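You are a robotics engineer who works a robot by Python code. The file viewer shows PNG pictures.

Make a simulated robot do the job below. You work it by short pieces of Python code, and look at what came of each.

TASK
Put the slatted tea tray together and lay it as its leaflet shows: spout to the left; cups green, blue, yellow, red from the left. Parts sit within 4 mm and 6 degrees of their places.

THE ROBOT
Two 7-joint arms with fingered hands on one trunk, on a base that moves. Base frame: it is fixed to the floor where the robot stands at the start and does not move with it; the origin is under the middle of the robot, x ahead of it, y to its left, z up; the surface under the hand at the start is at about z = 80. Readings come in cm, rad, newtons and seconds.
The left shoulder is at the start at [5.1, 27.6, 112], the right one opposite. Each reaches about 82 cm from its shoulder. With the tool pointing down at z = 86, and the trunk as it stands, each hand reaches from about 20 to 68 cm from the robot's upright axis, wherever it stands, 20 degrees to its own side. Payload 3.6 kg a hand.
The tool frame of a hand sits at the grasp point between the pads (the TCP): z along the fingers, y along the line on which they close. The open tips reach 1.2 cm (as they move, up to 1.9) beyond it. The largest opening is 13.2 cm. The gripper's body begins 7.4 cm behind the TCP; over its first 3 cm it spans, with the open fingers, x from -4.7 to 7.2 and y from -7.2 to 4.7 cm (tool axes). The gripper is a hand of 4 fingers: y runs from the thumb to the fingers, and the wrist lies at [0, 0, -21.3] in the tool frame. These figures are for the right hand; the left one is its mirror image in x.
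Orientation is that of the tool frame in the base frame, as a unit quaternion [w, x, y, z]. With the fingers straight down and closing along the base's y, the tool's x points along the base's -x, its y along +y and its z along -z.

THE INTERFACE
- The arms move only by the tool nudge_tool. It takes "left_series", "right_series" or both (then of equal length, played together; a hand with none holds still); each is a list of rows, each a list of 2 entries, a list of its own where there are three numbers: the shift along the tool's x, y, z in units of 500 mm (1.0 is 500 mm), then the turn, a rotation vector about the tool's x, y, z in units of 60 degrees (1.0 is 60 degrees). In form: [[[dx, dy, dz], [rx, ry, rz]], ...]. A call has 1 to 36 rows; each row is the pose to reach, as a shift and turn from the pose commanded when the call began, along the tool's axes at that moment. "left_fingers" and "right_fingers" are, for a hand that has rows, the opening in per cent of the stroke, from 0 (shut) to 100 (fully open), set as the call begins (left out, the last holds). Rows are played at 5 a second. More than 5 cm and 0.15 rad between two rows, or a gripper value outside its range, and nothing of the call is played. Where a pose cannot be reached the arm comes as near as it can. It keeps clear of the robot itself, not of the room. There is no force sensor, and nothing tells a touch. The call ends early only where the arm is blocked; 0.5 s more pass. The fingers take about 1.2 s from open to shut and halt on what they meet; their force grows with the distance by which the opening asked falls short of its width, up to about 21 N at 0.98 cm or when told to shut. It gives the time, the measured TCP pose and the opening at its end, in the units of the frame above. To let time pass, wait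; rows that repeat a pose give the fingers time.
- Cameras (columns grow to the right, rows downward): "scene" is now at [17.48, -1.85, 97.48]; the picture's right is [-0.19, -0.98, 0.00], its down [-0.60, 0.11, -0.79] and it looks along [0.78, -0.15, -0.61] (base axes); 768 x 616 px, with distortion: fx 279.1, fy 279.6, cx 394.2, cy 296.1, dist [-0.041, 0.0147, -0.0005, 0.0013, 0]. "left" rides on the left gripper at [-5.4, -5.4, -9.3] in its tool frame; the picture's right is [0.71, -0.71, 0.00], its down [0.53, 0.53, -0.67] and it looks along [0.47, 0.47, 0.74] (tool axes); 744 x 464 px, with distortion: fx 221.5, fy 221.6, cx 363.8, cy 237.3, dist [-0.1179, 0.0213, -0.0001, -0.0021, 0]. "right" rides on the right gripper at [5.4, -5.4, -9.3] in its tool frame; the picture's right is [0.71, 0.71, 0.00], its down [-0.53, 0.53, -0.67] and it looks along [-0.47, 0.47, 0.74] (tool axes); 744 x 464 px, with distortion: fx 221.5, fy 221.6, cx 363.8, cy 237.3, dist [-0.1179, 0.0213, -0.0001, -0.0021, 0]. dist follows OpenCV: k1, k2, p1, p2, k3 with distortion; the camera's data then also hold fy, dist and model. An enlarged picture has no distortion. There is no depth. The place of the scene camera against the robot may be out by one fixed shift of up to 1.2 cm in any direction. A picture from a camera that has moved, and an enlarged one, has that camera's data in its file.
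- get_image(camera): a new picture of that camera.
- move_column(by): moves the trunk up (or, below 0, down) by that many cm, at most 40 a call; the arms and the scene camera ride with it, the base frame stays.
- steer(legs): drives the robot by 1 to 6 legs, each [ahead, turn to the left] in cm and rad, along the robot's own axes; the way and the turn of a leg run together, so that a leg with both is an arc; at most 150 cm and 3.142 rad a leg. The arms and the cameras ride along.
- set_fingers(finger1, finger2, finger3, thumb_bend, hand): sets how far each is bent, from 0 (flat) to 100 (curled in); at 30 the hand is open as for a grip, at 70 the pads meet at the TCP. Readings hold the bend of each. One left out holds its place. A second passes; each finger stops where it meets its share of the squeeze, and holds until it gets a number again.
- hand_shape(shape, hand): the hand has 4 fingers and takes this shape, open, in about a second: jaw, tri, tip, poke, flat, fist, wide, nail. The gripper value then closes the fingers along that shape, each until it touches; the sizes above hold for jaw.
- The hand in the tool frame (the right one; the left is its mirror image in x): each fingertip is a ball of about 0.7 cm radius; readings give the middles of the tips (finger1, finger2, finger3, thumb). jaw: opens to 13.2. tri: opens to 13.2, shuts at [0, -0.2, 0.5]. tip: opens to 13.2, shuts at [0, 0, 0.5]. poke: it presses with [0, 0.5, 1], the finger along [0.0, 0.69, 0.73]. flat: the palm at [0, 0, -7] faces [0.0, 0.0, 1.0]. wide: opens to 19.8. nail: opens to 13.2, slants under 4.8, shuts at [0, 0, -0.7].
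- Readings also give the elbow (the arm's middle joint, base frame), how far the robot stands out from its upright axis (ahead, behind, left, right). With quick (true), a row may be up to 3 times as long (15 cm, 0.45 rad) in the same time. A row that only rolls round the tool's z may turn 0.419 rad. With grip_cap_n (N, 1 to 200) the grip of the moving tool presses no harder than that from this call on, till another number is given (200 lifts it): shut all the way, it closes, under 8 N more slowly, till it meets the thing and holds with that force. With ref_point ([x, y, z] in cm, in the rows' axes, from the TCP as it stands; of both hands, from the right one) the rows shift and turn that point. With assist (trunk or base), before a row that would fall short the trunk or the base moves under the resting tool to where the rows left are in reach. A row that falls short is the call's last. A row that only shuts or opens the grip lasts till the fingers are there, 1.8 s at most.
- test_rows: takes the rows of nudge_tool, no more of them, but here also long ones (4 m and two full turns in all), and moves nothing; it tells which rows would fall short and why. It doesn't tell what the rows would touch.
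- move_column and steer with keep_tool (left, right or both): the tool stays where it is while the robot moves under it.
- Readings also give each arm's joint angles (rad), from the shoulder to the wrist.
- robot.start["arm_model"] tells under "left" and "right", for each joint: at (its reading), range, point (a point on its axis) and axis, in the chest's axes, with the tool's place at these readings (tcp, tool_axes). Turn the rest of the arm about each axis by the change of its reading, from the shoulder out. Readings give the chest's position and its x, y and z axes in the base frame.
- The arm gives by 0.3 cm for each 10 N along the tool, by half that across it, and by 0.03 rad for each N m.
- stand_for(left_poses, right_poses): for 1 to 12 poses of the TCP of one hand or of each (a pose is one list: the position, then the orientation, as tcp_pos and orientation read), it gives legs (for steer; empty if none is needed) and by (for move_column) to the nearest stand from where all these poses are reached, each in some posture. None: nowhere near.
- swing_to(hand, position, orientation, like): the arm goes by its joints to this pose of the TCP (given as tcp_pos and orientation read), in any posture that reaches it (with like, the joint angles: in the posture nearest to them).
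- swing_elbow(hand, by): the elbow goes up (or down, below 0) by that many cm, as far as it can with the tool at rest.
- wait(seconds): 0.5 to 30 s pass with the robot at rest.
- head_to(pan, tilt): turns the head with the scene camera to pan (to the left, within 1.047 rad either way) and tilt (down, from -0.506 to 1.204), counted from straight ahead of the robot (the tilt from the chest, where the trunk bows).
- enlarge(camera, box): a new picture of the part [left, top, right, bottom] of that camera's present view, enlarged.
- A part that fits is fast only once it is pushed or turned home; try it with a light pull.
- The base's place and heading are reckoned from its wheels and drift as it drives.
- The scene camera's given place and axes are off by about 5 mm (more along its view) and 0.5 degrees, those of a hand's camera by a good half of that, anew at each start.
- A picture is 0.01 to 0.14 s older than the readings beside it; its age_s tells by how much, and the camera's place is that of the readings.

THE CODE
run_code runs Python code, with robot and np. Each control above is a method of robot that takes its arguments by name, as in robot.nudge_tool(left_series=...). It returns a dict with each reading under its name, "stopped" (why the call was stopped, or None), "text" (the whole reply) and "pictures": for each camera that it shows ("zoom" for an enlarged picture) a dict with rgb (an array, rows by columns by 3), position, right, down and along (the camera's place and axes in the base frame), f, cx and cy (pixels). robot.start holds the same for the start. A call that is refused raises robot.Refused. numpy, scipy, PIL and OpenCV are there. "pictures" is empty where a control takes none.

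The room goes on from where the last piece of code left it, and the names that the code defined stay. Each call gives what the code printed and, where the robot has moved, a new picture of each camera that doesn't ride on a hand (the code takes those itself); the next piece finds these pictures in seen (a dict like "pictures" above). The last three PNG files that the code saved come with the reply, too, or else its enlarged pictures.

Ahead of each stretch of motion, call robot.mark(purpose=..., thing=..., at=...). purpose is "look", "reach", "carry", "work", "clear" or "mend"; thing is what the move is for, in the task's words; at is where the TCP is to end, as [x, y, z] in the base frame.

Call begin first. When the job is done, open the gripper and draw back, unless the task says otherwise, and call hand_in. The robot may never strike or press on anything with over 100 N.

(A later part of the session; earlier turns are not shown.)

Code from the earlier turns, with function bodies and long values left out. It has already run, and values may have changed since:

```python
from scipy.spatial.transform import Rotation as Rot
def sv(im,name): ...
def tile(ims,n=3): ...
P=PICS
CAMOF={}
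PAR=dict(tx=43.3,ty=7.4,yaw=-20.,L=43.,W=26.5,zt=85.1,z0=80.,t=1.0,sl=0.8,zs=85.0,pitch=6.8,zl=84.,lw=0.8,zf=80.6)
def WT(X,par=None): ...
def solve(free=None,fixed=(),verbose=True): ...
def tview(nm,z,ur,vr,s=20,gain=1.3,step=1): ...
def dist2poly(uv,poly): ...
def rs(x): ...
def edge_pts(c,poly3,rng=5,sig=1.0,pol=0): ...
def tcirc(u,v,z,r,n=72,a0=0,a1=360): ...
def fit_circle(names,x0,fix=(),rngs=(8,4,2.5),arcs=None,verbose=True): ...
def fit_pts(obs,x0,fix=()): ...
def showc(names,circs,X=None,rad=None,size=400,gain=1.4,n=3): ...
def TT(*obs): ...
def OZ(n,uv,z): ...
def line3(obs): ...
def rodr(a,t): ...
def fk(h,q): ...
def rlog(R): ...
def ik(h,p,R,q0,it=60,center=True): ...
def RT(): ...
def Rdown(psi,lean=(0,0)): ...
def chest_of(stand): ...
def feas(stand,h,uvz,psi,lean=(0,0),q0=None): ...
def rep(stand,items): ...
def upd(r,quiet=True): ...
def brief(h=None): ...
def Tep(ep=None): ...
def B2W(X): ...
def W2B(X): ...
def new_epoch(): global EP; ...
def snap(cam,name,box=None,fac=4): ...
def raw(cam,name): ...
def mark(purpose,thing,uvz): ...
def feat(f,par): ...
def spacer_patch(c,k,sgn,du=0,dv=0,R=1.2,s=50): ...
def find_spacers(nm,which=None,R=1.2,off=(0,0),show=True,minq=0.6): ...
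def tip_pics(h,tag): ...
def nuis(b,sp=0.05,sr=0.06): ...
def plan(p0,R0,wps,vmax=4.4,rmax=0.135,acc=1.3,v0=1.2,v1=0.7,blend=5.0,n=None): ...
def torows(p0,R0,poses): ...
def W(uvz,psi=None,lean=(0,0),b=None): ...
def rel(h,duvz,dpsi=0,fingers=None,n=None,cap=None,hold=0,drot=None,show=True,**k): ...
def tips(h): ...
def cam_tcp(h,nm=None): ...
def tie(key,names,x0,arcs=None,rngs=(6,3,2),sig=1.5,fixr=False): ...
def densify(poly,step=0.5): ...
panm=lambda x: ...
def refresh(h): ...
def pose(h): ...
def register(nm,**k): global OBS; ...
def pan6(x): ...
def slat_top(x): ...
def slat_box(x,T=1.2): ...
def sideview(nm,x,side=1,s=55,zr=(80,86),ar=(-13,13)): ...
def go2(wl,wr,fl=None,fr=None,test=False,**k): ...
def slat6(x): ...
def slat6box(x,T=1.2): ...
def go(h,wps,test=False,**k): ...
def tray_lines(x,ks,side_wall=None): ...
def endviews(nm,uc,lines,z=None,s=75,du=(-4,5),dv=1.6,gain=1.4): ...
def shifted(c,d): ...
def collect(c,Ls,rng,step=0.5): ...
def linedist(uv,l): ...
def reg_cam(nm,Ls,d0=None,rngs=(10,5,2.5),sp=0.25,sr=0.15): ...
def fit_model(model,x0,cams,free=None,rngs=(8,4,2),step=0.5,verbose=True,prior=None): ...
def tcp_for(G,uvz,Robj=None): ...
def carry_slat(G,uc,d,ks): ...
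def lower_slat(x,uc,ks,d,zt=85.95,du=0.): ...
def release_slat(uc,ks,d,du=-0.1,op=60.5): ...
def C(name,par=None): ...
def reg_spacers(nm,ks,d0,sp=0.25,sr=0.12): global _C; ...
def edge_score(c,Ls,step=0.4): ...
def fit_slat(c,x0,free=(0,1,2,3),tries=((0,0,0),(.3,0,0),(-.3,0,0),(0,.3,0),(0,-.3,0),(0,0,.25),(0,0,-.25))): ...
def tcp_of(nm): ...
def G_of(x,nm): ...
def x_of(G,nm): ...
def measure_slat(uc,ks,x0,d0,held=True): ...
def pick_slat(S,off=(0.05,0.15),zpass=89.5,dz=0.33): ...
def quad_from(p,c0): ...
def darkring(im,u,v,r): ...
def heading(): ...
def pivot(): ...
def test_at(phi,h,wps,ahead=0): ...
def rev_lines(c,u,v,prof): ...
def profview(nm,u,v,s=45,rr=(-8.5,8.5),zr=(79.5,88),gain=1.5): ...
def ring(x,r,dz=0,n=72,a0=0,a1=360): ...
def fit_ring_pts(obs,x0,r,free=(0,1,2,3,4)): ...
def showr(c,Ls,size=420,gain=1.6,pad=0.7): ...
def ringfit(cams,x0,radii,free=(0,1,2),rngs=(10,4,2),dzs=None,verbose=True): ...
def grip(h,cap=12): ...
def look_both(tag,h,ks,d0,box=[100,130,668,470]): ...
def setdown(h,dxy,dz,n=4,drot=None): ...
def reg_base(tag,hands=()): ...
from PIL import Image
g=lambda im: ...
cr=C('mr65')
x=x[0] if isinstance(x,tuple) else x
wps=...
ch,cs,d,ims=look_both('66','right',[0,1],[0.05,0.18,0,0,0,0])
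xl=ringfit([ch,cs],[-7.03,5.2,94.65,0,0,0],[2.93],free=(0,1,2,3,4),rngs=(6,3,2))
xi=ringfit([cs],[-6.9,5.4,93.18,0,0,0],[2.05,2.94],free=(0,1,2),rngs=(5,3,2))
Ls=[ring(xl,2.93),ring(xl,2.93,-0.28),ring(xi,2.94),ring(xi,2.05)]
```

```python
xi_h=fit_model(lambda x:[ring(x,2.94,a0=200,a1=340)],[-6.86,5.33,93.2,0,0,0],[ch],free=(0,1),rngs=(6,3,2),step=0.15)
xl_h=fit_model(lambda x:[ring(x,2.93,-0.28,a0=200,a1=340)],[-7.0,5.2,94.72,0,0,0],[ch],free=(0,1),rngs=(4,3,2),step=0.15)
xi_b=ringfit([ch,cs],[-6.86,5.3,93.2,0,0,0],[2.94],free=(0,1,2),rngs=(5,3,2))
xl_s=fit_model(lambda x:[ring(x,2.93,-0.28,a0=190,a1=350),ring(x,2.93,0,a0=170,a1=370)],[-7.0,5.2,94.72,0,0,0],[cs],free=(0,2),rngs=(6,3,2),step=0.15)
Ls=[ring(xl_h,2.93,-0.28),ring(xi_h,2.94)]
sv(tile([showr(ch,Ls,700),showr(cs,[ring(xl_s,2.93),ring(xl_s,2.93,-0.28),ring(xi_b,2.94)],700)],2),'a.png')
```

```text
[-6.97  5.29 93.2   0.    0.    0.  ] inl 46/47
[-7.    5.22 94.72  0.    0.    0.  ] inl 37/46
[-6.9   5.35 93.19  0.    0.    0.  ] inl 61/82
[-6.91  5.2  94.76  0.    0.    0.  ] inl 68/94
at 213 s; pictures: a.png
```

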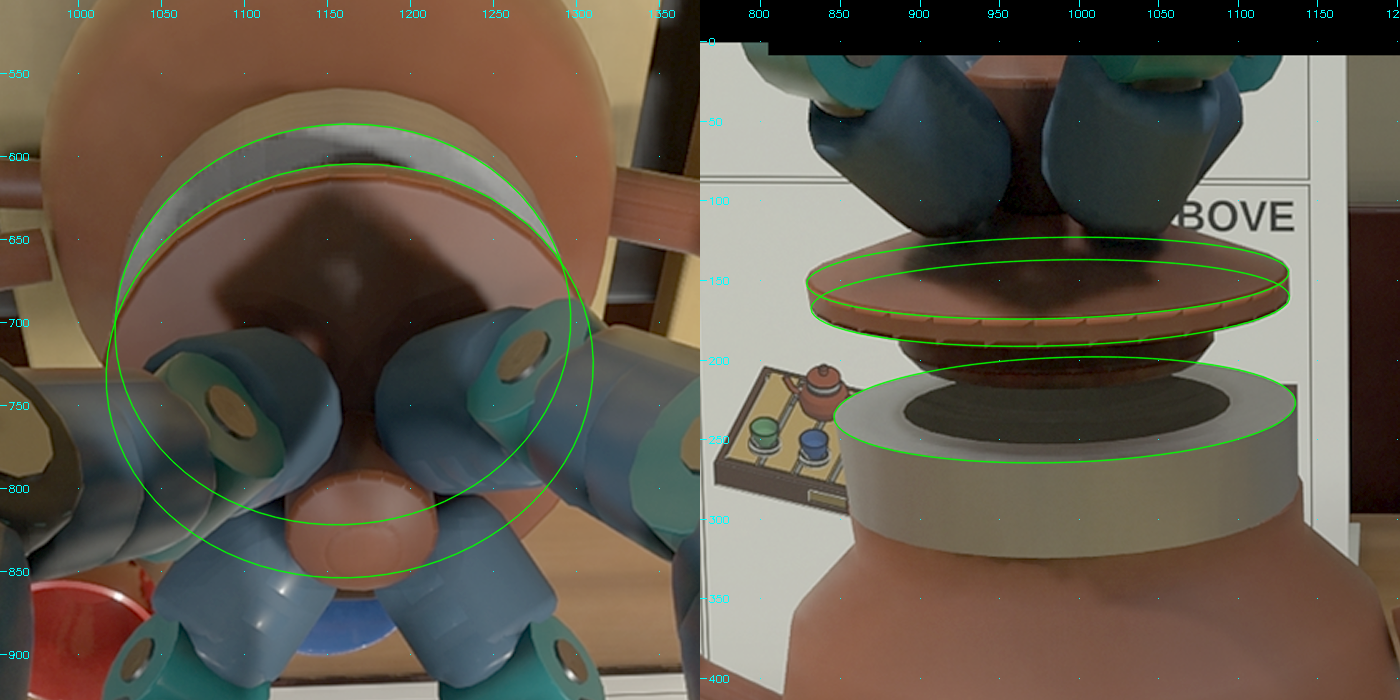

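```python
setdown('right',[0.03,0.1],-1.25,n=4)
tips('right')
snap('scene','m67z',[280,130,400,230],6)
snap('right','mr67',[250,100,500,320],4)
sv(tile([g(P['m67z']['rgb']),g(P['mr67']['rgb'])[100:800,150:900]],2),'a.png')
```

```text
miss [-0.02 -0.03  0.13]
t 214.1 base [9.63, 17.72, 0.229] chest z 110.13
  right uvz [-6.95  5.33 95.49] psi -44.92 lean [ 2.86 -0.94] w 1.41 elbow [ 21.  15. 113.] q [1.421, 0.932, -1.045, 2.093, 1.634, -1.669, 1.26]
  tips [[1.34, 0.0, 0.48], [-0.04, 1.27, 0.54], [-1.18, 0.02, 0.5], [0.02, -1.24, 0.49]] bend [67.0, 67.0, 67.0, 66.0]
at 214 s; pictures: scene, a.png
```

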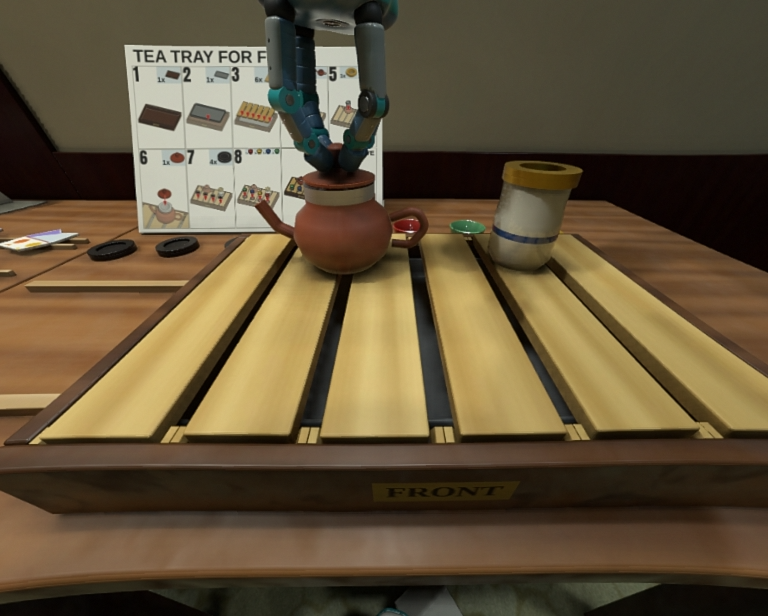

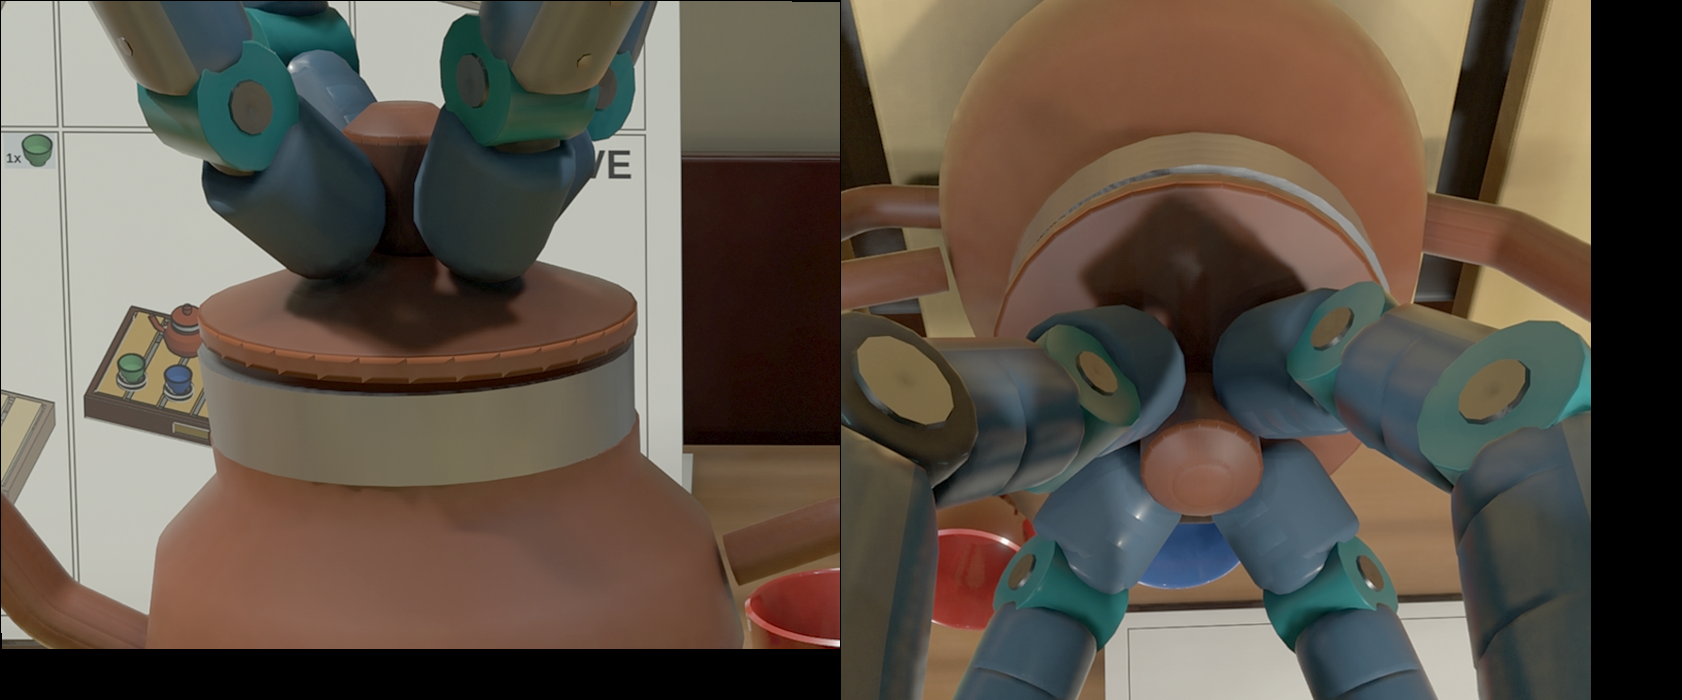

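```python
print([(k,CAMOF.get(k)) for k in P if not k.endswith('_raw') and k in CAMOF and CAMOF[k] and k[0]=='m'])
snap('scene','m68',[0,130,768,480],3); o,i=register('m68',which=[(k,-1) for k in range(-2,3)],minq=0.8); solve(free=['Pm68_%s'%k for k in 'xyzabc'],verbose=False)
ims=[]
for n in ['m1','ml8','mr1','m68']:
    try: ims.append(tview(n,81.25,(-52,-18),(12,28),s=24,gain=1.8,step=2))
    except Exception as e: print(n,e)
sv(tile(ims,2),'a.png')
```

```text
[('m1', ('scene', 0)), ('m2', ('scene', 0)), ('ml0', ('left', 0)), ('mr0', ('right', 0)), ('m3', ('scene', 1)), ('mr1', ('right', 1)), ('ml1', ('left', 1)), ('mr2', ('right', 1)), ('mr3', ('right', 1)), ('mr4', ('right', 1)), ('mr5', ('right', 1)), ('m5', ('scene', 1)), ('m6', ('scene', 1)), ('mr6', ('right', 1)), ('m7', ('scene', 1)), ('mr7', ('right', 1)), ('m8', ('scene', 2)), ('mr8', ('right', 2)), ('ml8', ('left', 2)), ('ml9', ('left', 2)), ('ml10', ('left', 2)), ('ml11', ('left', 2)), ('ml12', ('left', 2)), ('m13', ('scene', 3)), ('ml14', ('left', 3)), ('m14', ('scene', 3)), ('ml15', ('left', 3)), ('ml16', ('left', 3)), ('ml17', ('left', 3)), ('ml18', ('left', 3)), ('ml19', ('left', 3)), ('ml20', ('left', 3)), ('ml21', ('left', 3)), ('ml22', ('left', 3)), ('m22', ('scene', 3)), ('ml23', ('left', 3)), ('ml24', ('left', 3)), ('ml25', ('left', 3)), ('ml26', ('left', 3)), ('ml27', ('left', 3)), ('ml28', ('left', 3)), ('ml29', ('left', 3)), ('ml30', ('left', 3)), ('ml31', ('left', 3)), ('ml32', ('left', 3)), ('ml33', ('left', 3)), ('ml34', ('left', 3)), ('ml35', ('left', 3)), ('ml36', ('left', 3)), ('ml37', ('left', 3)), ('ml38', ('left', 3)), ('ml39', ('left', 3)), ('m40', ('scene', 3)), ('mr41', ('right', 3)), ('mr42', ('right', 3)), ('mr43', ('right', 3)), ('m43', ('scene', 3)), ('mr44', ('right', 3)), ('m44',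 ('scene', 3)), ('mr45', ('right', 3)), ('m45', ('scene', 3)), ('mr46', ('right', 3)), ('mr47', ('right', 3)), ('m47', ('scene', 3)), ('mr48', ('right', 3)), ('m48', ('scene', 3)), ('mr49', ('right', 3)), ('m49', ('scene', 3)), ('mr50', ('right', 3)), ('mr51', ('right', 3)), ('m51', ('scene', 3)), ('mr52', ('right', 3)), ('m52', ('scene', 3)), ('mr53', ('right', 3)), ('m53', ('scene', 3)), ('mr54', ('right', 3)), ('m54', ('scene', 3)), ('mr55', ('right', 3)), ('m55', ('scene', 3)), ('m56', ('scene', 4)), ('mr56', ('right', 4)), ('mr57', ('right', 4)), ('mr58', ('right', 4)), ('mr59', ('right', 4)), ('m59', ('scene', 4)), ('mr61', ('right', 4)), ('mr62', ('right', 4)), ('m62', ('scene', 4)), ('mr63', ('right', 4)), ('m63', ('scene', 4)), ('mr64', ('right', 4)), ('m64', ('scene', 4)), ('mr65', ('right', 4)), ('m65', ('scene', 4)), ('mr66', ('right', 4)), ('m66', ('scene', 4)), ('m66z', ('scene', 4)), ('m67z', ('scene', 4)), ('mr67', ('right', 4))]
at 214 s; pictures: a.png
```

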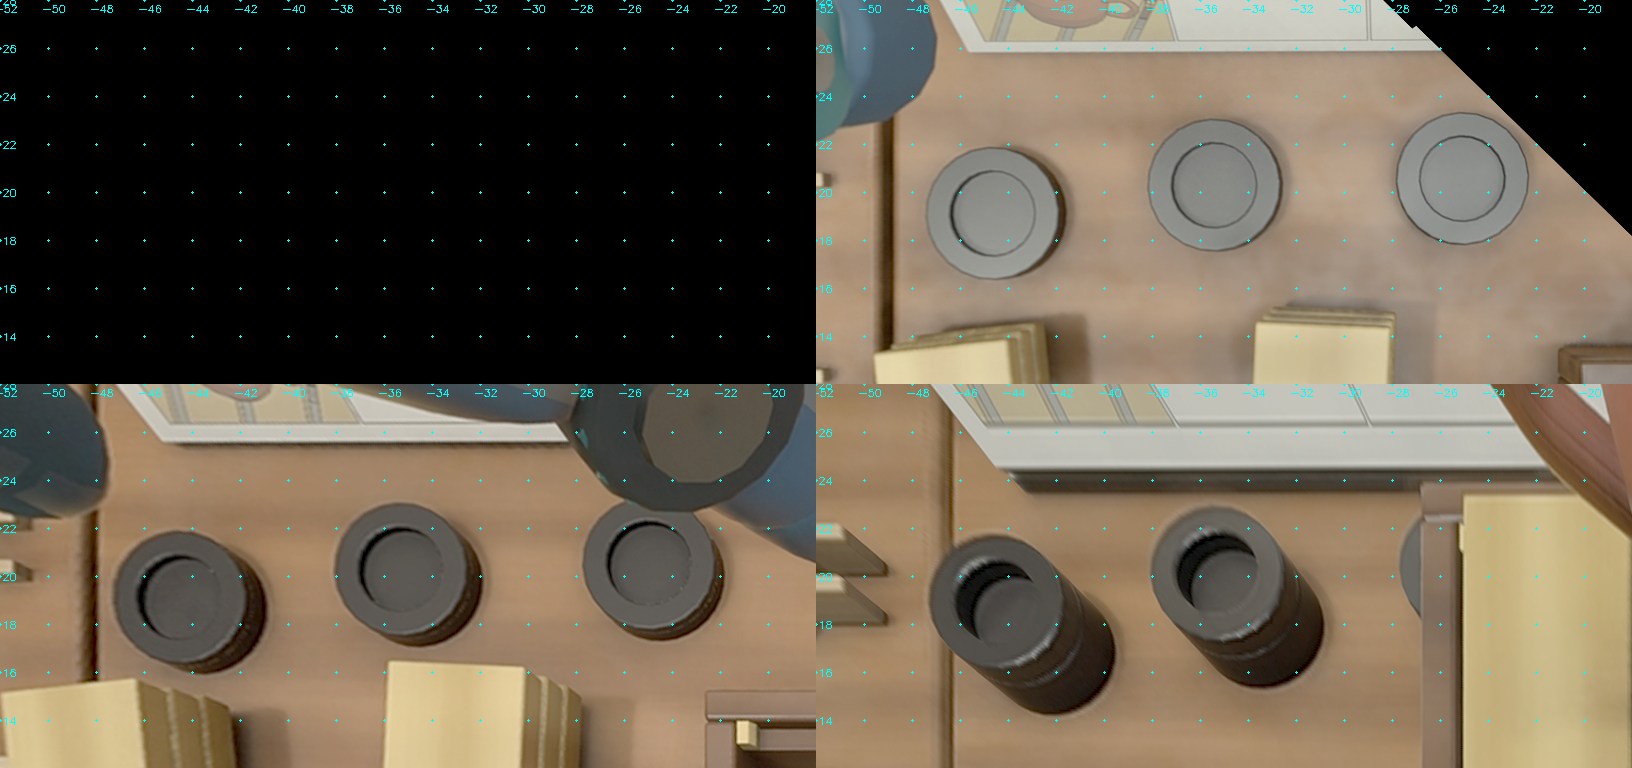

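```python
CO={}
ims=[]
for k,(u,v) in {'c1':(-25.05,20.6),'c2':(-35.4,20.3),'c3':(-44.6,19.15)}.items():
    cams=['ml8','mr1']+(['m68'] if k!='c1' else [])
    x=ringfit(cams,[u,v,81.25,0,0,0],[2.74,1.77],free=(0,1,2,5),rngs=(4,2,1.5))
    CO[k]=x
    ims+= [showr(C(n),[ring(x,2.74+x[5]),ring(x,1.77+x[5])],300,gain=2) for n in ['ml8','mr1','m68']]
sv(tile(ims,3),'a.png')
ims=[tview(n,81.25,(34,52),(-7,11),s=22,gain=1.8,step=2) for n in ['m1','mr41','mr45','m68','mr56','mr0']]
sv(tile(ims,3),'b.png')
snap('scene','m68z',[70,220,220,270],6)
sv((255*(P['m68z']['rgb']/255.)**(1/2.4)).astype('u1'),'c.png')
```

```text
[-25.1   20.65  81.06   0.     0.     0.01] inl 182/195
[-35.47  20.37  81.14   0.     0.     0.01] inl 283/302
[-44.7   19.19  81.14   0.     0.     0.01] inl 245/286
at 214 s; pictures: a.png, b.png, c.png
```

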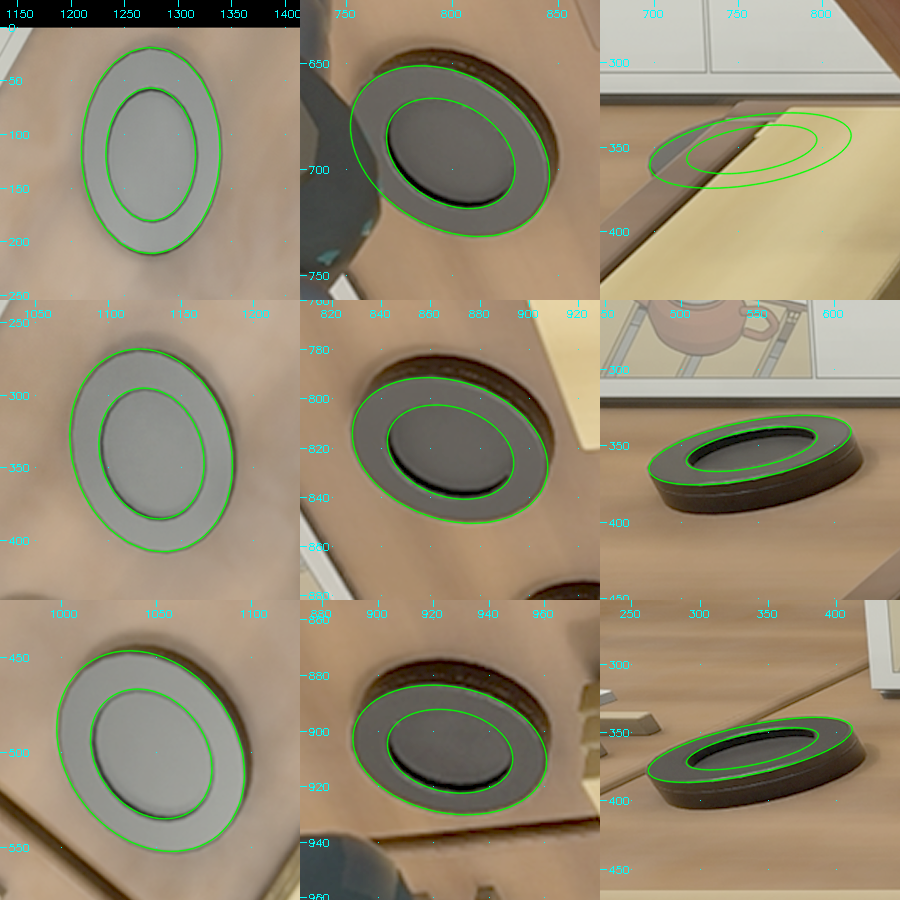

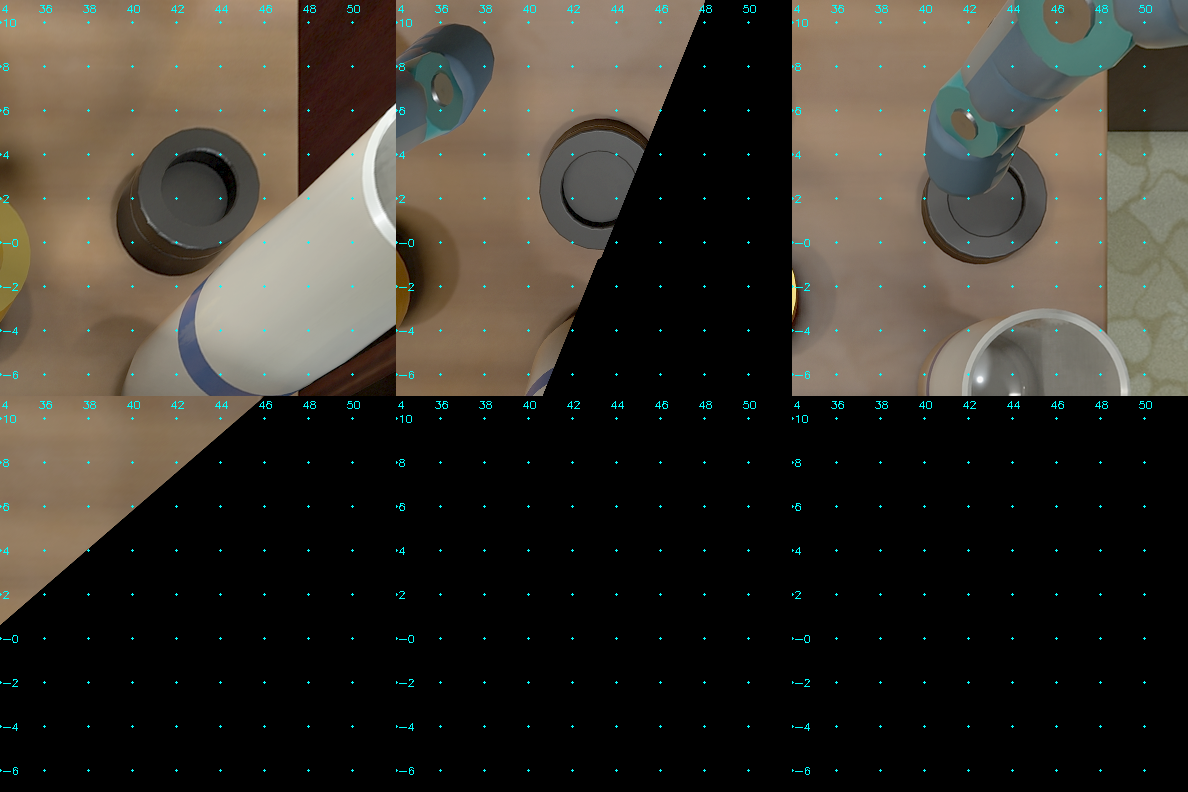

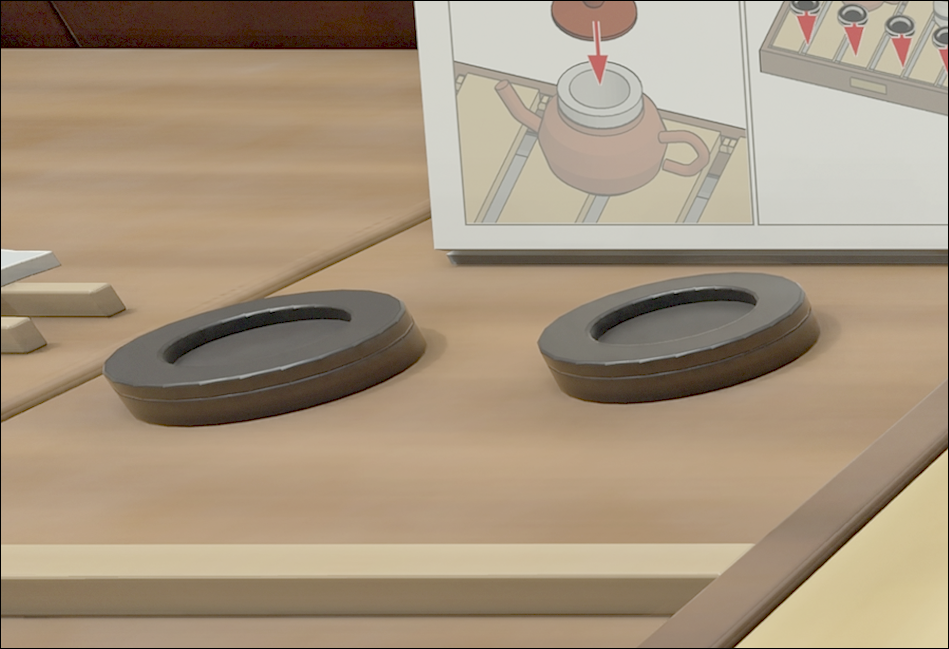

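```python
x=ringfit(['m1','mr41','mr45'],[43.0,2.3,81.14,0,0,0],[2.75,1.78],free=(0,1,2),rngs=(6,3,1.5)); CO['c4']=x
snap('right','mr68',[0,60,744,464],3)
ims=[]
for n in ['mr68','mr56','mr1','mr2','m1','m3','mr55','mr51']:
    ims.append(tview(n,83.7,(-12,25),(14,26),s=22,gain=1.8,step=2))
sv(tile(ims,2),'a.png')
```

```text
[43.02  2.44 81.25  0.    0.    0.  ] inl 95/121
at 214 s; pictures: a.png
```

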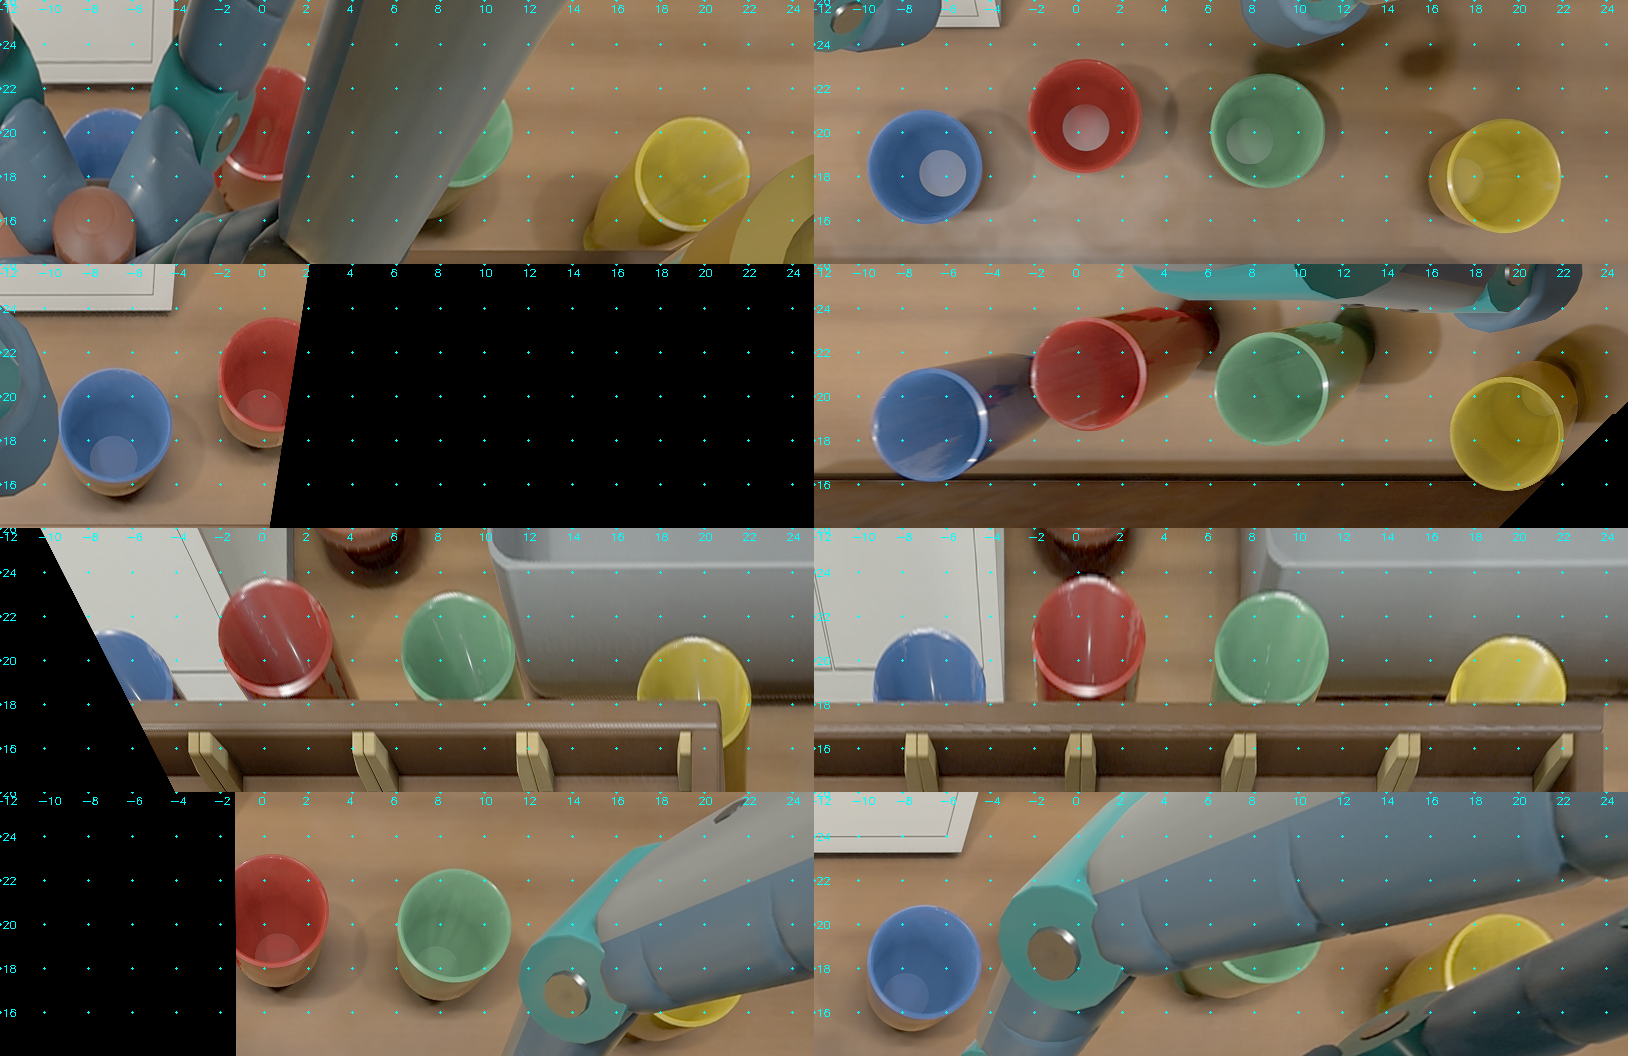

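```python
print(heading(), WT(pivot()))
def ok_at(phi,h,wps,ahead=0):
    Rz=Rot.from_euler('z',heading()-phi,degrees=True).as_matrix(); c=pivot(); p0,R0=pose(h)
    a=np.radians(heading()+PAR['yaw']); f=np.array([np.cos(a),np.sin(a),0])
    poses=[(Rz@(w[0]-c)+c-ahead*f,Rz@w[1]) for w in wps]
    r=robot.test_rows(**{h+'_series':torows(p0,R0,poses)}); t=r['text'].split('\n')[0]
    return 'ok' if 'every row is in reach' in t else t[:170]
for phi in [-4,2,8]:
    print('--- phi',phi)
    for nm,(u,v) in {'c1':(-25.1,20.65),'c2':(-35.5,20.4),'c3':(-44.7,19.2)}.items():
        print(' L',nm,ok_at(phi,'left',[W([u,v,90],-45),W([u,v,81.4],-45)]))
    for u in [-13.8,-4.6,4.6]:
        print(' L place',u,ok_at(phi,'left',[W([-25,0,95],-45),W([u,-7,93],-45),W([u,-7,87.1],-45)]))
    print(' R c4',ok_at(phi,'right',[W([20,5,102],-45),W([43,2.4,92],-45),W([43,2.4,81.4],-45)]))
    for u in [13.8,4.6]:
        print(' R place',u,ok_at(phi,'right',[W([20,0,102],-45),W([u,-7,93],-45),W([u,-7,87.1],-45)]))
```

```text
34.07132749259907 [ -0.513 -32.016   0.   ]
--- phi -4
 L c1 ok
 L c2 ok
 L c3 ok
 L place -13.8 ok
 L place -4.6 ok
 L place 4.6 ok
 R c4 ok
 R place 13.8 ok
 R place 4.6 ok
--- phi 2
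 L c1 ok
 L c2 ok
 L c3 ok
 L place -13.8 ok
 L place -4.6 ok
 L place 4.6 ok
 R c4 ok
 R place 13.8 ok
 R place 4.6 ok
--- phi 8
 L c1 ok
 L c2 ok
 L c3 ok
 L place -13.8 ok
 L place -4.6 ok
 L place 4.6 left hand would fall short: row 3 (row 3: the arm would meet the other arm; short by 3.9 cm and 0.0 rad; the last pose is in reach with the trunk moved by -5.0 cm; with a
 R c4 ok
 R place 13.8 ok
 R place 4.6 ok
at 214 s; pictures: scene
```

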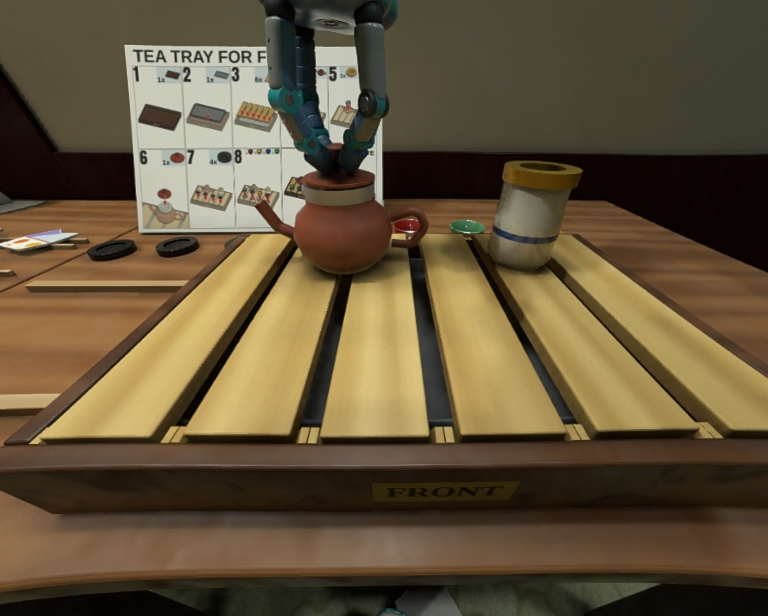

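```python
CUP={'blue':(-6.8,18.55),'red':(0.35,20.6),'green':(8.7,20.2),'yellow':(19.45,18.2)}; UT={'green':-13.8,'blue':-4.6,'yellow':4.6,'red':13.8}
for phi in [2,5,8,11]:
    print('--- phi',phi)
    for nm,(u,v) in CUP.items():
        for psi in [-45]:
            print(' R pick',nm,psi,ok_at(phi,'right',[W([15,10,103],psi),W([u,v,100],psi),W([u,v,83.4],psi)]))
    for nm,u in UT.items():
        print(' R place',nm,ok_at(phi,'right',[W([15,5,103],-45),W([u,-7,98],-45),W([u,-7,89.6],-45)]))
```

```text
--- phi 2
 R pick blue -45 right hand would fall short: row 2 (row 2: the arm would meet the robot's body; short by 0.6 cm and 0.0 rad; another posture of the arm reaches the last pose; with assist
 R pick red -45 ok
 R pick green -45 ok
 R pick yellow -45 ok
 R place green ok
 R place blue ok
 R place yellow ok
 R place red ok
--- phi 5
 R pick blue -45 ok
 R pick red -45 ok
 R pick green -45 ok
 R pick yellow -45 ok
 R place green ok
 R place blue ok
 R place yellow ok
 R place red ok
--- phi 8
 R pick blue -45 ok
 R pick red -45 ok
 R pick green -45 ok
 R pick yellow -45 ok
 R place green ok
 R place blue ok
 R place yellow ok
 R place red ok
--- phi 11
 R pick blue -45 ok
 R pick red -45 ok
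 R pick green -45 ok
 R pick yellow -45 ok
 R place green ok
 R place blue ok
 R place yellow ok
 R place red right hand would fall short: row 3 (row 3: joint 4, 6 at its end (1 is at the shoulder); short by 8.5 cm and 0.017 rad; the last pose is in reach with the trunk moved by
at 214 s; pictures: scene
```

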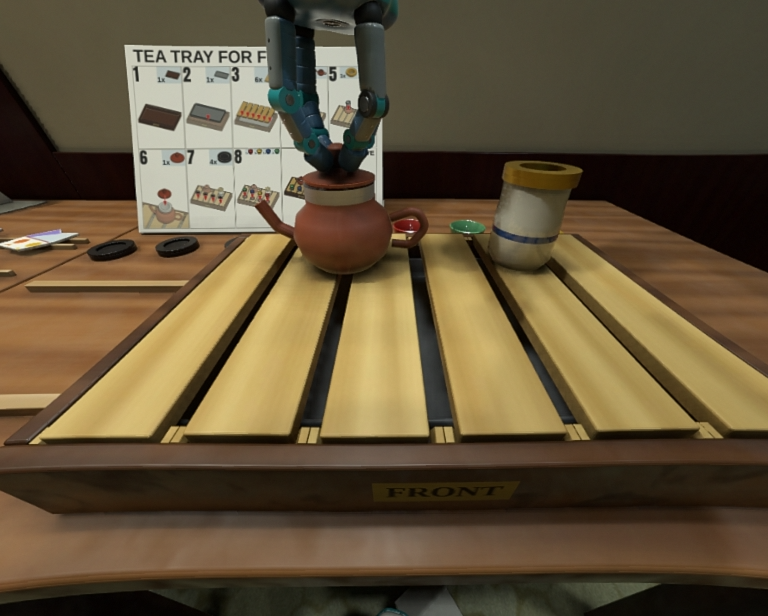

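```python
def release_go(h,wps,fingers,dz0=-0.05,nhold=2,test=False,**k):
    """open the fingers at rest, then leave along wps, all in one call"""
    p0,R0=pose(h); p1=p0+np.array([0,0,dz0])
    poses=[(p1,R0)]*nhold+plan(p1,R0,wps,**k); rows=torows(p0,R0,poses)
    r=robot.test_rows(**{h+'_series':rows}); ok='every row is in reach' in r['text']
    if test or not ok: print(len(rows),'rows:',r['text'].split('\n')[0])
    if test: return ok
    if not ok: raise RuntimeError('not in reach')
    upd(robot.nudge_tool(**{h+'_series':rows,h+'_fingers':float(fingers)})); print(len(rows),'rows; miss',np.round(RT().T@(pose(h)[0]-poses[-1][0]),2)); brief(h)
mark('clear','lid',[17.5,16.5,101])
release_go('right',[W([-6.95,5.33,101.5],-45,(2.8,-1),3.0),W([17.5,16.5,101],-16)],38,dz0=-0.08,v0=0.8)
snap('scene','m69z',[280,130,400,280],6)
sv(g(P['m69z']['rgb']),'a.png')
```

```text
13 rows; miss [ 0.14 -0.03 -0.12]
t 218.4 base [9.63, 17.72, 0.229] chest z 110.13
  right uvz [ 17.64  16.47 100.88] psi -16.04 lean [ 0.14 -0.25] w 7.45 elbow [ 44.   5. 120.] q [1.045, 1.799, -0.735, 2.119, 1.915, -1.632, -0.03]
at 218 s; pictures: scene, a.png
```

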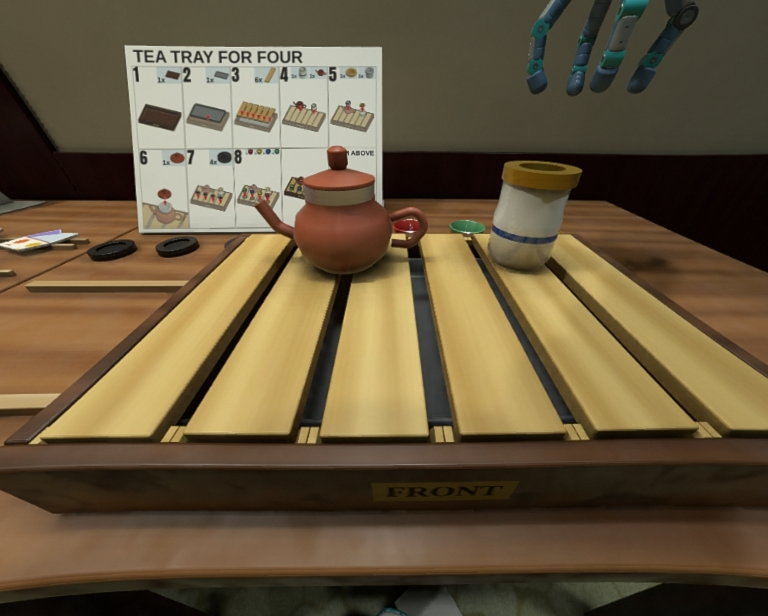

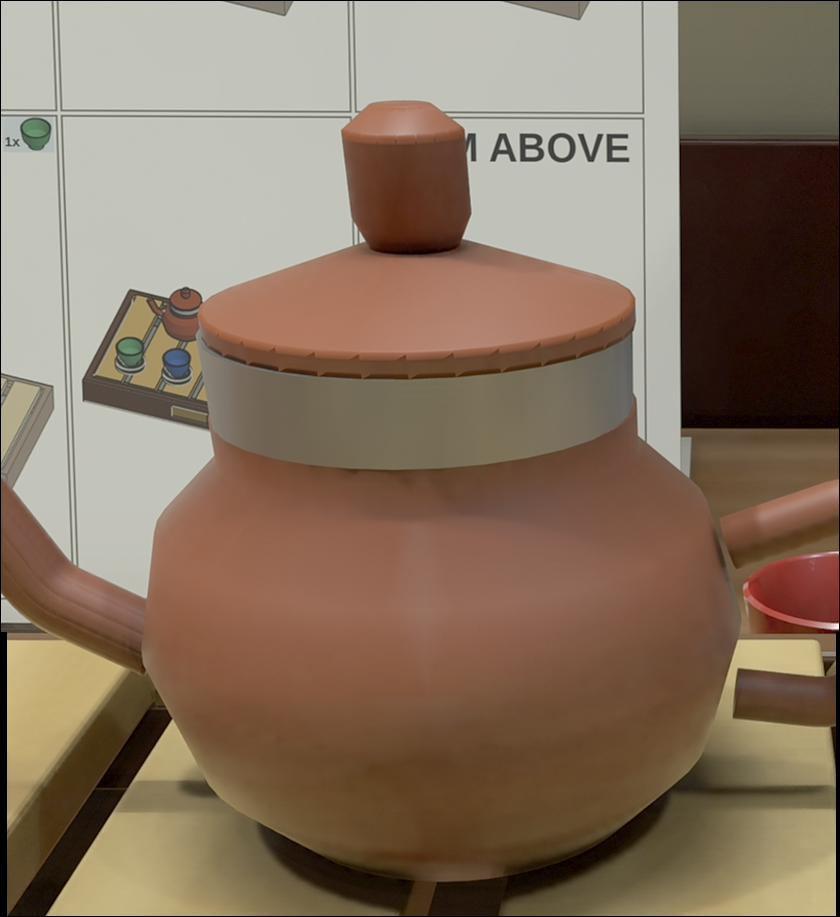

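```python
snap('right','mr69',[0,0,744,400],3)
mark('reach','coaster',[39,2,101])
r=robot.steer(legs=[[0.,np.radians(5-heading())]]); upd(r); print(r['stopped']); new_epoch()
r=robot.head_to(pan=-0.09,tilt=0.6); upd(r)
i=reg_base('70',['left','right']); brief()
sv(tile([g(P['ml70']['rgb'][::2,::2]),g(P['mr70']['rgb'][::2,::2]),g(P['mr69']['rgb'][::2,::2])],1),'a.png')
```

```text
None
scene marks 12
left marks 0
right marks 0
[-0.34, 0.43, 0.27] stand [  0.211 -35.79    0.   ] 5.224364944669569
t 222.2 base [10.21, 19.31, -0.271] chest z 110.04
  left uvz [-45.15   2.53  99.66] psi -31.75 lean [ 0.11 -0.02] w 7.6 elbow [-57. -24. 120.] q [1.485, 1.592, -1.255, 1.866, -1.304, 1.592, -1.602]
  right uvz [ 38.72   2.28 100.93] psi -45.03 lean [ 0.06 -0.04] w 7.45 elbow [ 56. -21. 120.] q [1.042, 1.799, -0.737, 2.115, 1.916, -1.632, -0.031]
at 222 s; pictures: scene
```

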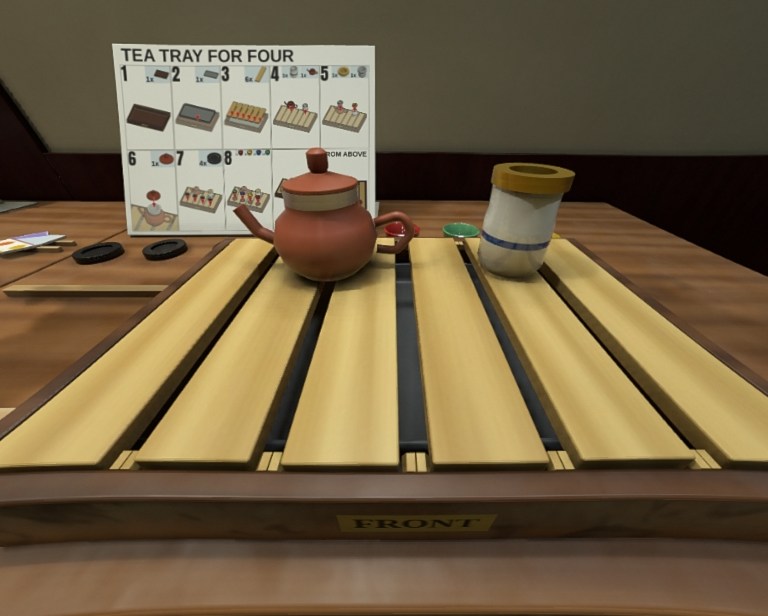

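```python
print(P['ml70']['rgb'].shape)
ims=[tview('ml70',81.14,(-52,-14),(-16,28),s=16,gain=1.8,step=4),tview('mr70',81.2,(14,52),(-16,28),s=16,gain=1.8,step=4)]
sv(tile(ims,2),'a.png')
sv(tview('mr69',83.7,(-12,25),(12,26),s=36,gain=1.8,step=2),'b.png')
```

```text
(1229, 2616, 3)
at 222 s; pictures: a.png, b.png
```

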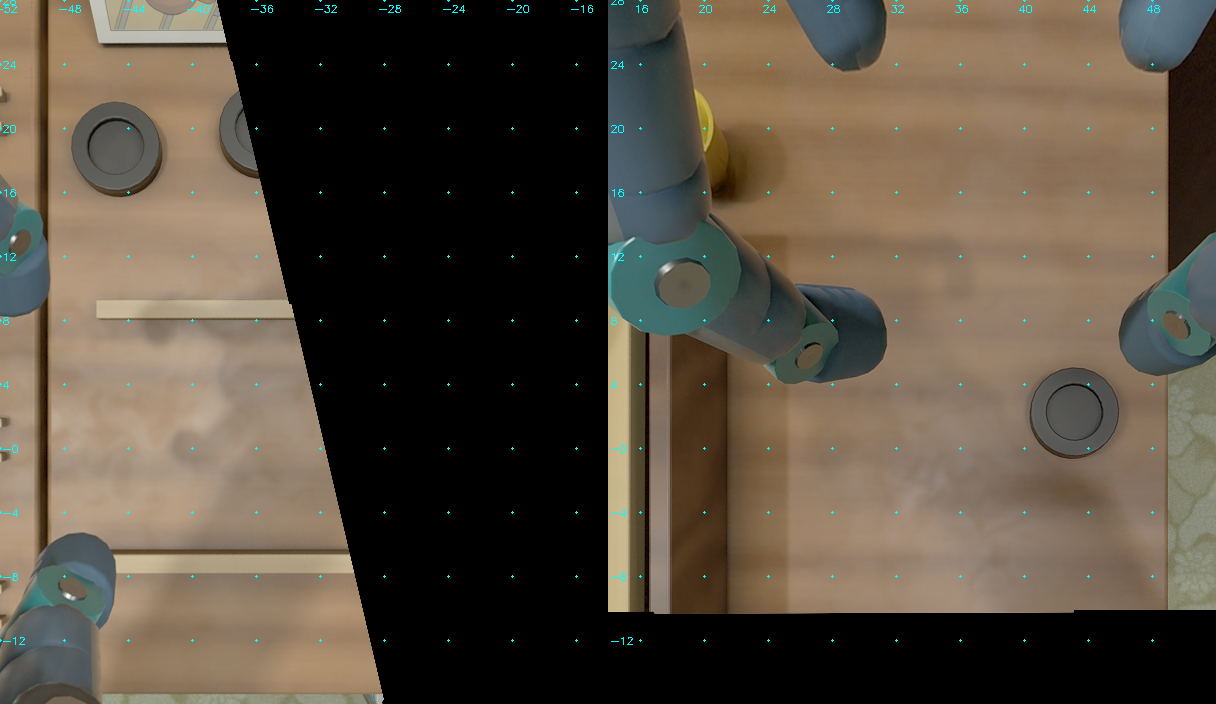

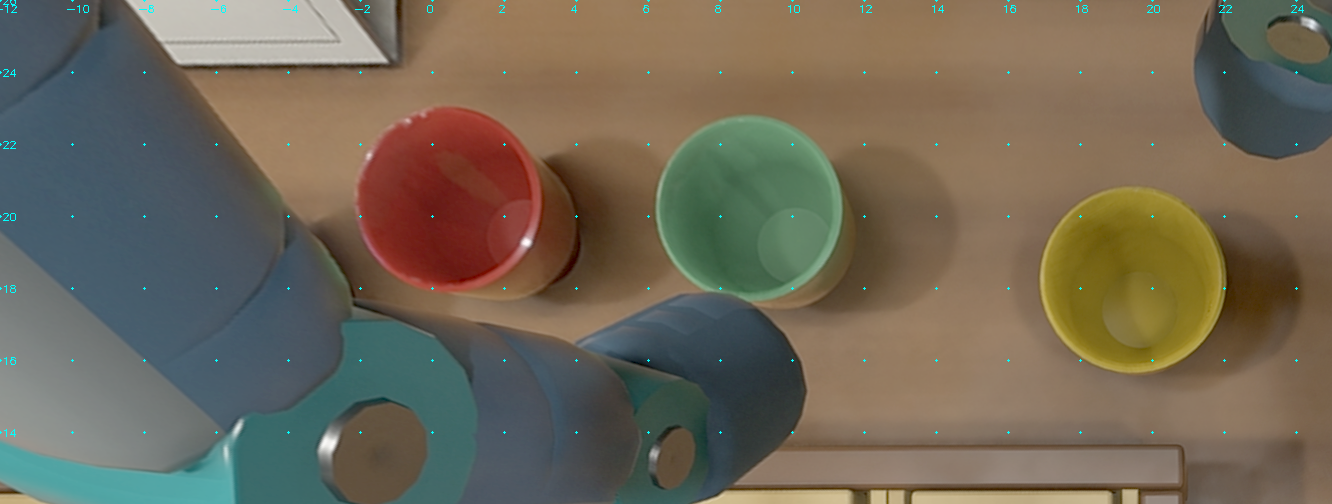

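```python
xl=ringfit(['ml70'],[-44.75,18.85,81.14,0,0,0],[2.75,1.78],free=(0,1,2),rngs=(6,3,1.5))
xr=ringfit(['mr70'],[43.1,2.3,81.2,0,0,0],[2.75,1.78],free=(0,1,2),rngs=(6,3,1.5))
for u in [-13.8,-4.6,4.6]:
    go('left',[W([-44.7,18.9,84],-45),W([-42,15,91],-45),W([-24,-5,92],-45),W([u,-7,91],-45),W([u,-7,87.1],-45)],test=True)
go('right',[W([43,2.3,84],-45),W([42,1,91],-45),W([22,-6,92],-45),W([13.8,-7,91],-45),W([13.8,-7,87.1],-45)],test=True)
tips('left'); tips('right')
sv(tile([showr(C('ml70'),[ring(xl,2.75),ring(xl,1.78)],400),showr(C('mr70'),[ring(xr,2.75),ring(xr,1.78)],400)],2),'a.png')
```

```text
[-44.74  18.75  81.4    0.     0.     0.  ] inl 82/97
[43.07  2.17 81.61  0.    0.    0.  ] inl 95/97
18 rows: every row is in reach
20 rows: every row is in reach
22 rows: every row is in reach
15 rows: right hand would fall short: row 10, 11, 12, 13 (row 10: joint 4, 6 at its end (1 is at the shoulder); short by 1.1 cm and 0.0 rad; another posture of the arm reaches the last pose; with assist the robot looks for a place from which the rows are in reach)
  tips [[-4.41, -0.03, 0.55], [-0.02, 4.49, 0.45], [4.49, 0.01, 0.53], [-0.01, -4.47, 0.47]] bend [47.0, 47.0, 47.0, 47.0]
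  tips [[4.3, -0.01, 0.49], [-0.05, 4.43, 0.49], [-4.33, -0.01, 0.52], [0.02, -4.38, 0.46]] bend [47.0, 47.0, 47.0, 47.0]
at 222 s; pictures: scene, a.png
```

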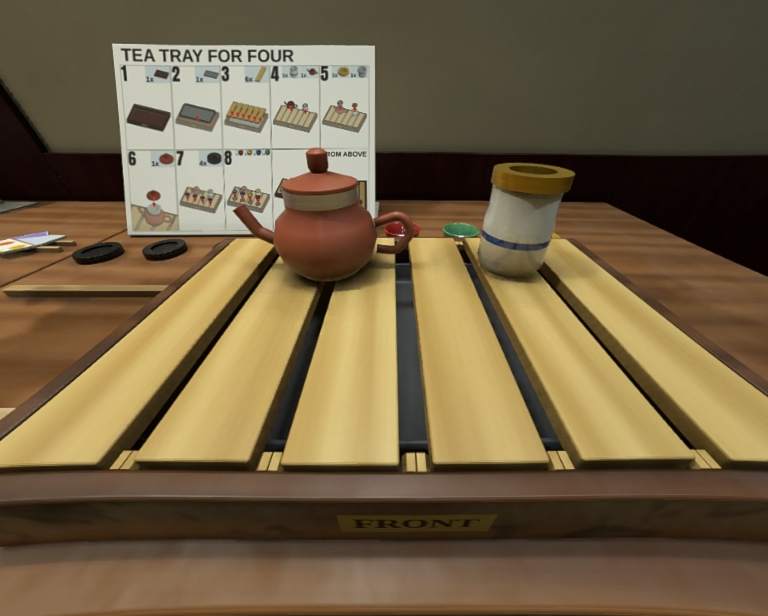

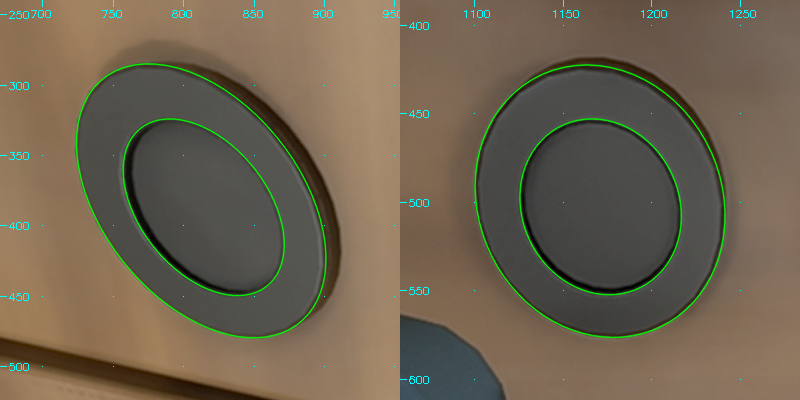

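```python
for psi in [-45,-20,-70]:
  for via in [[(41,2,90),(24,-2,90),(15,-6,89.5)],[(41,2,89.5),(24,-1,89.5),(17,-4,89.2)]]:
    print(psi,via); go('right',[W([43,2.3,84],-45)]+[W(v,psi) for v in via]+[W([13.8,-7,88.2],psi),W([13.8,-7,87.1],psi)],test=True)
print(robot.start['arm_model']['right'])
```

```text
-45 [(41, 2, 90), (24, -2, 90), (15, -6, 89.5)]
15 rows: every row is in reach
-45 [(41, 2, 89.5), (24, -1, 89.5), (17, -4, 89.2)]
14 rows: every row is in reach
-20 [(41, 2, 90), (24, -2, 90), (15, -6, 89.5)]
17 rows: every row is in reach
-20 [(41, 2, 89.5), (24, -1, 89.5), (17, -4, 89.2)]
17 rows: every row is in reach
-70 [(41, 2, 90), (24, -2, 90), (15, -6, 89.5)]
17 rows: every row is in reach
-70 [(41, 2, 89.5), (24, -1, 89.5), (17, -4, 89.2)]
17 rows: every row is in reach
{'at': [1.66068, 0.59324, -0.83636, 1.65597, 1.74533, -2.01062, -0.10315], 'range': [[-1.15192, 2.96706], [-0.40143, 2.56563], [-2.56563, 2.56563], [0.03491, 2.51327], [-2.86234, 2.86234], [-2.00713, 2.00713], [-3.00197, 3.00197]], 'point': [[1.88, -21.46, 0.15], [3.88, -27.62, 2.24], [12.8, -29.96, 3.82], [34.07, -32.87, 8.8], [37.54, -25.09, 13.36], [38.93, -7.46, 21.79], [39.21, -7.46, 16.3]], 'axis': [[-0.0003, -0.9553, 0.2955], [0.0907, -0.2943, -0.9514], [0.9533, -0.2507, 0.1685], [-0.2605, -0.3996, 0.8789], [0.0715, 0.8998, 0.4303], [0.9934, -0.1029, 0.0501], [0.0504, 0.0004, -0.9987]], 'slides': [False, False, False, False, False, False, False], 'tcp': [40.01, -7.46, 0.53], 'tool_axes': [[-0.9987, 0.0, -0.0504], [-0.0001, 1.0, 0.0004], [0.0504, 0.0004, -0.9987]]}
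at 222 s; pictures: scene
```

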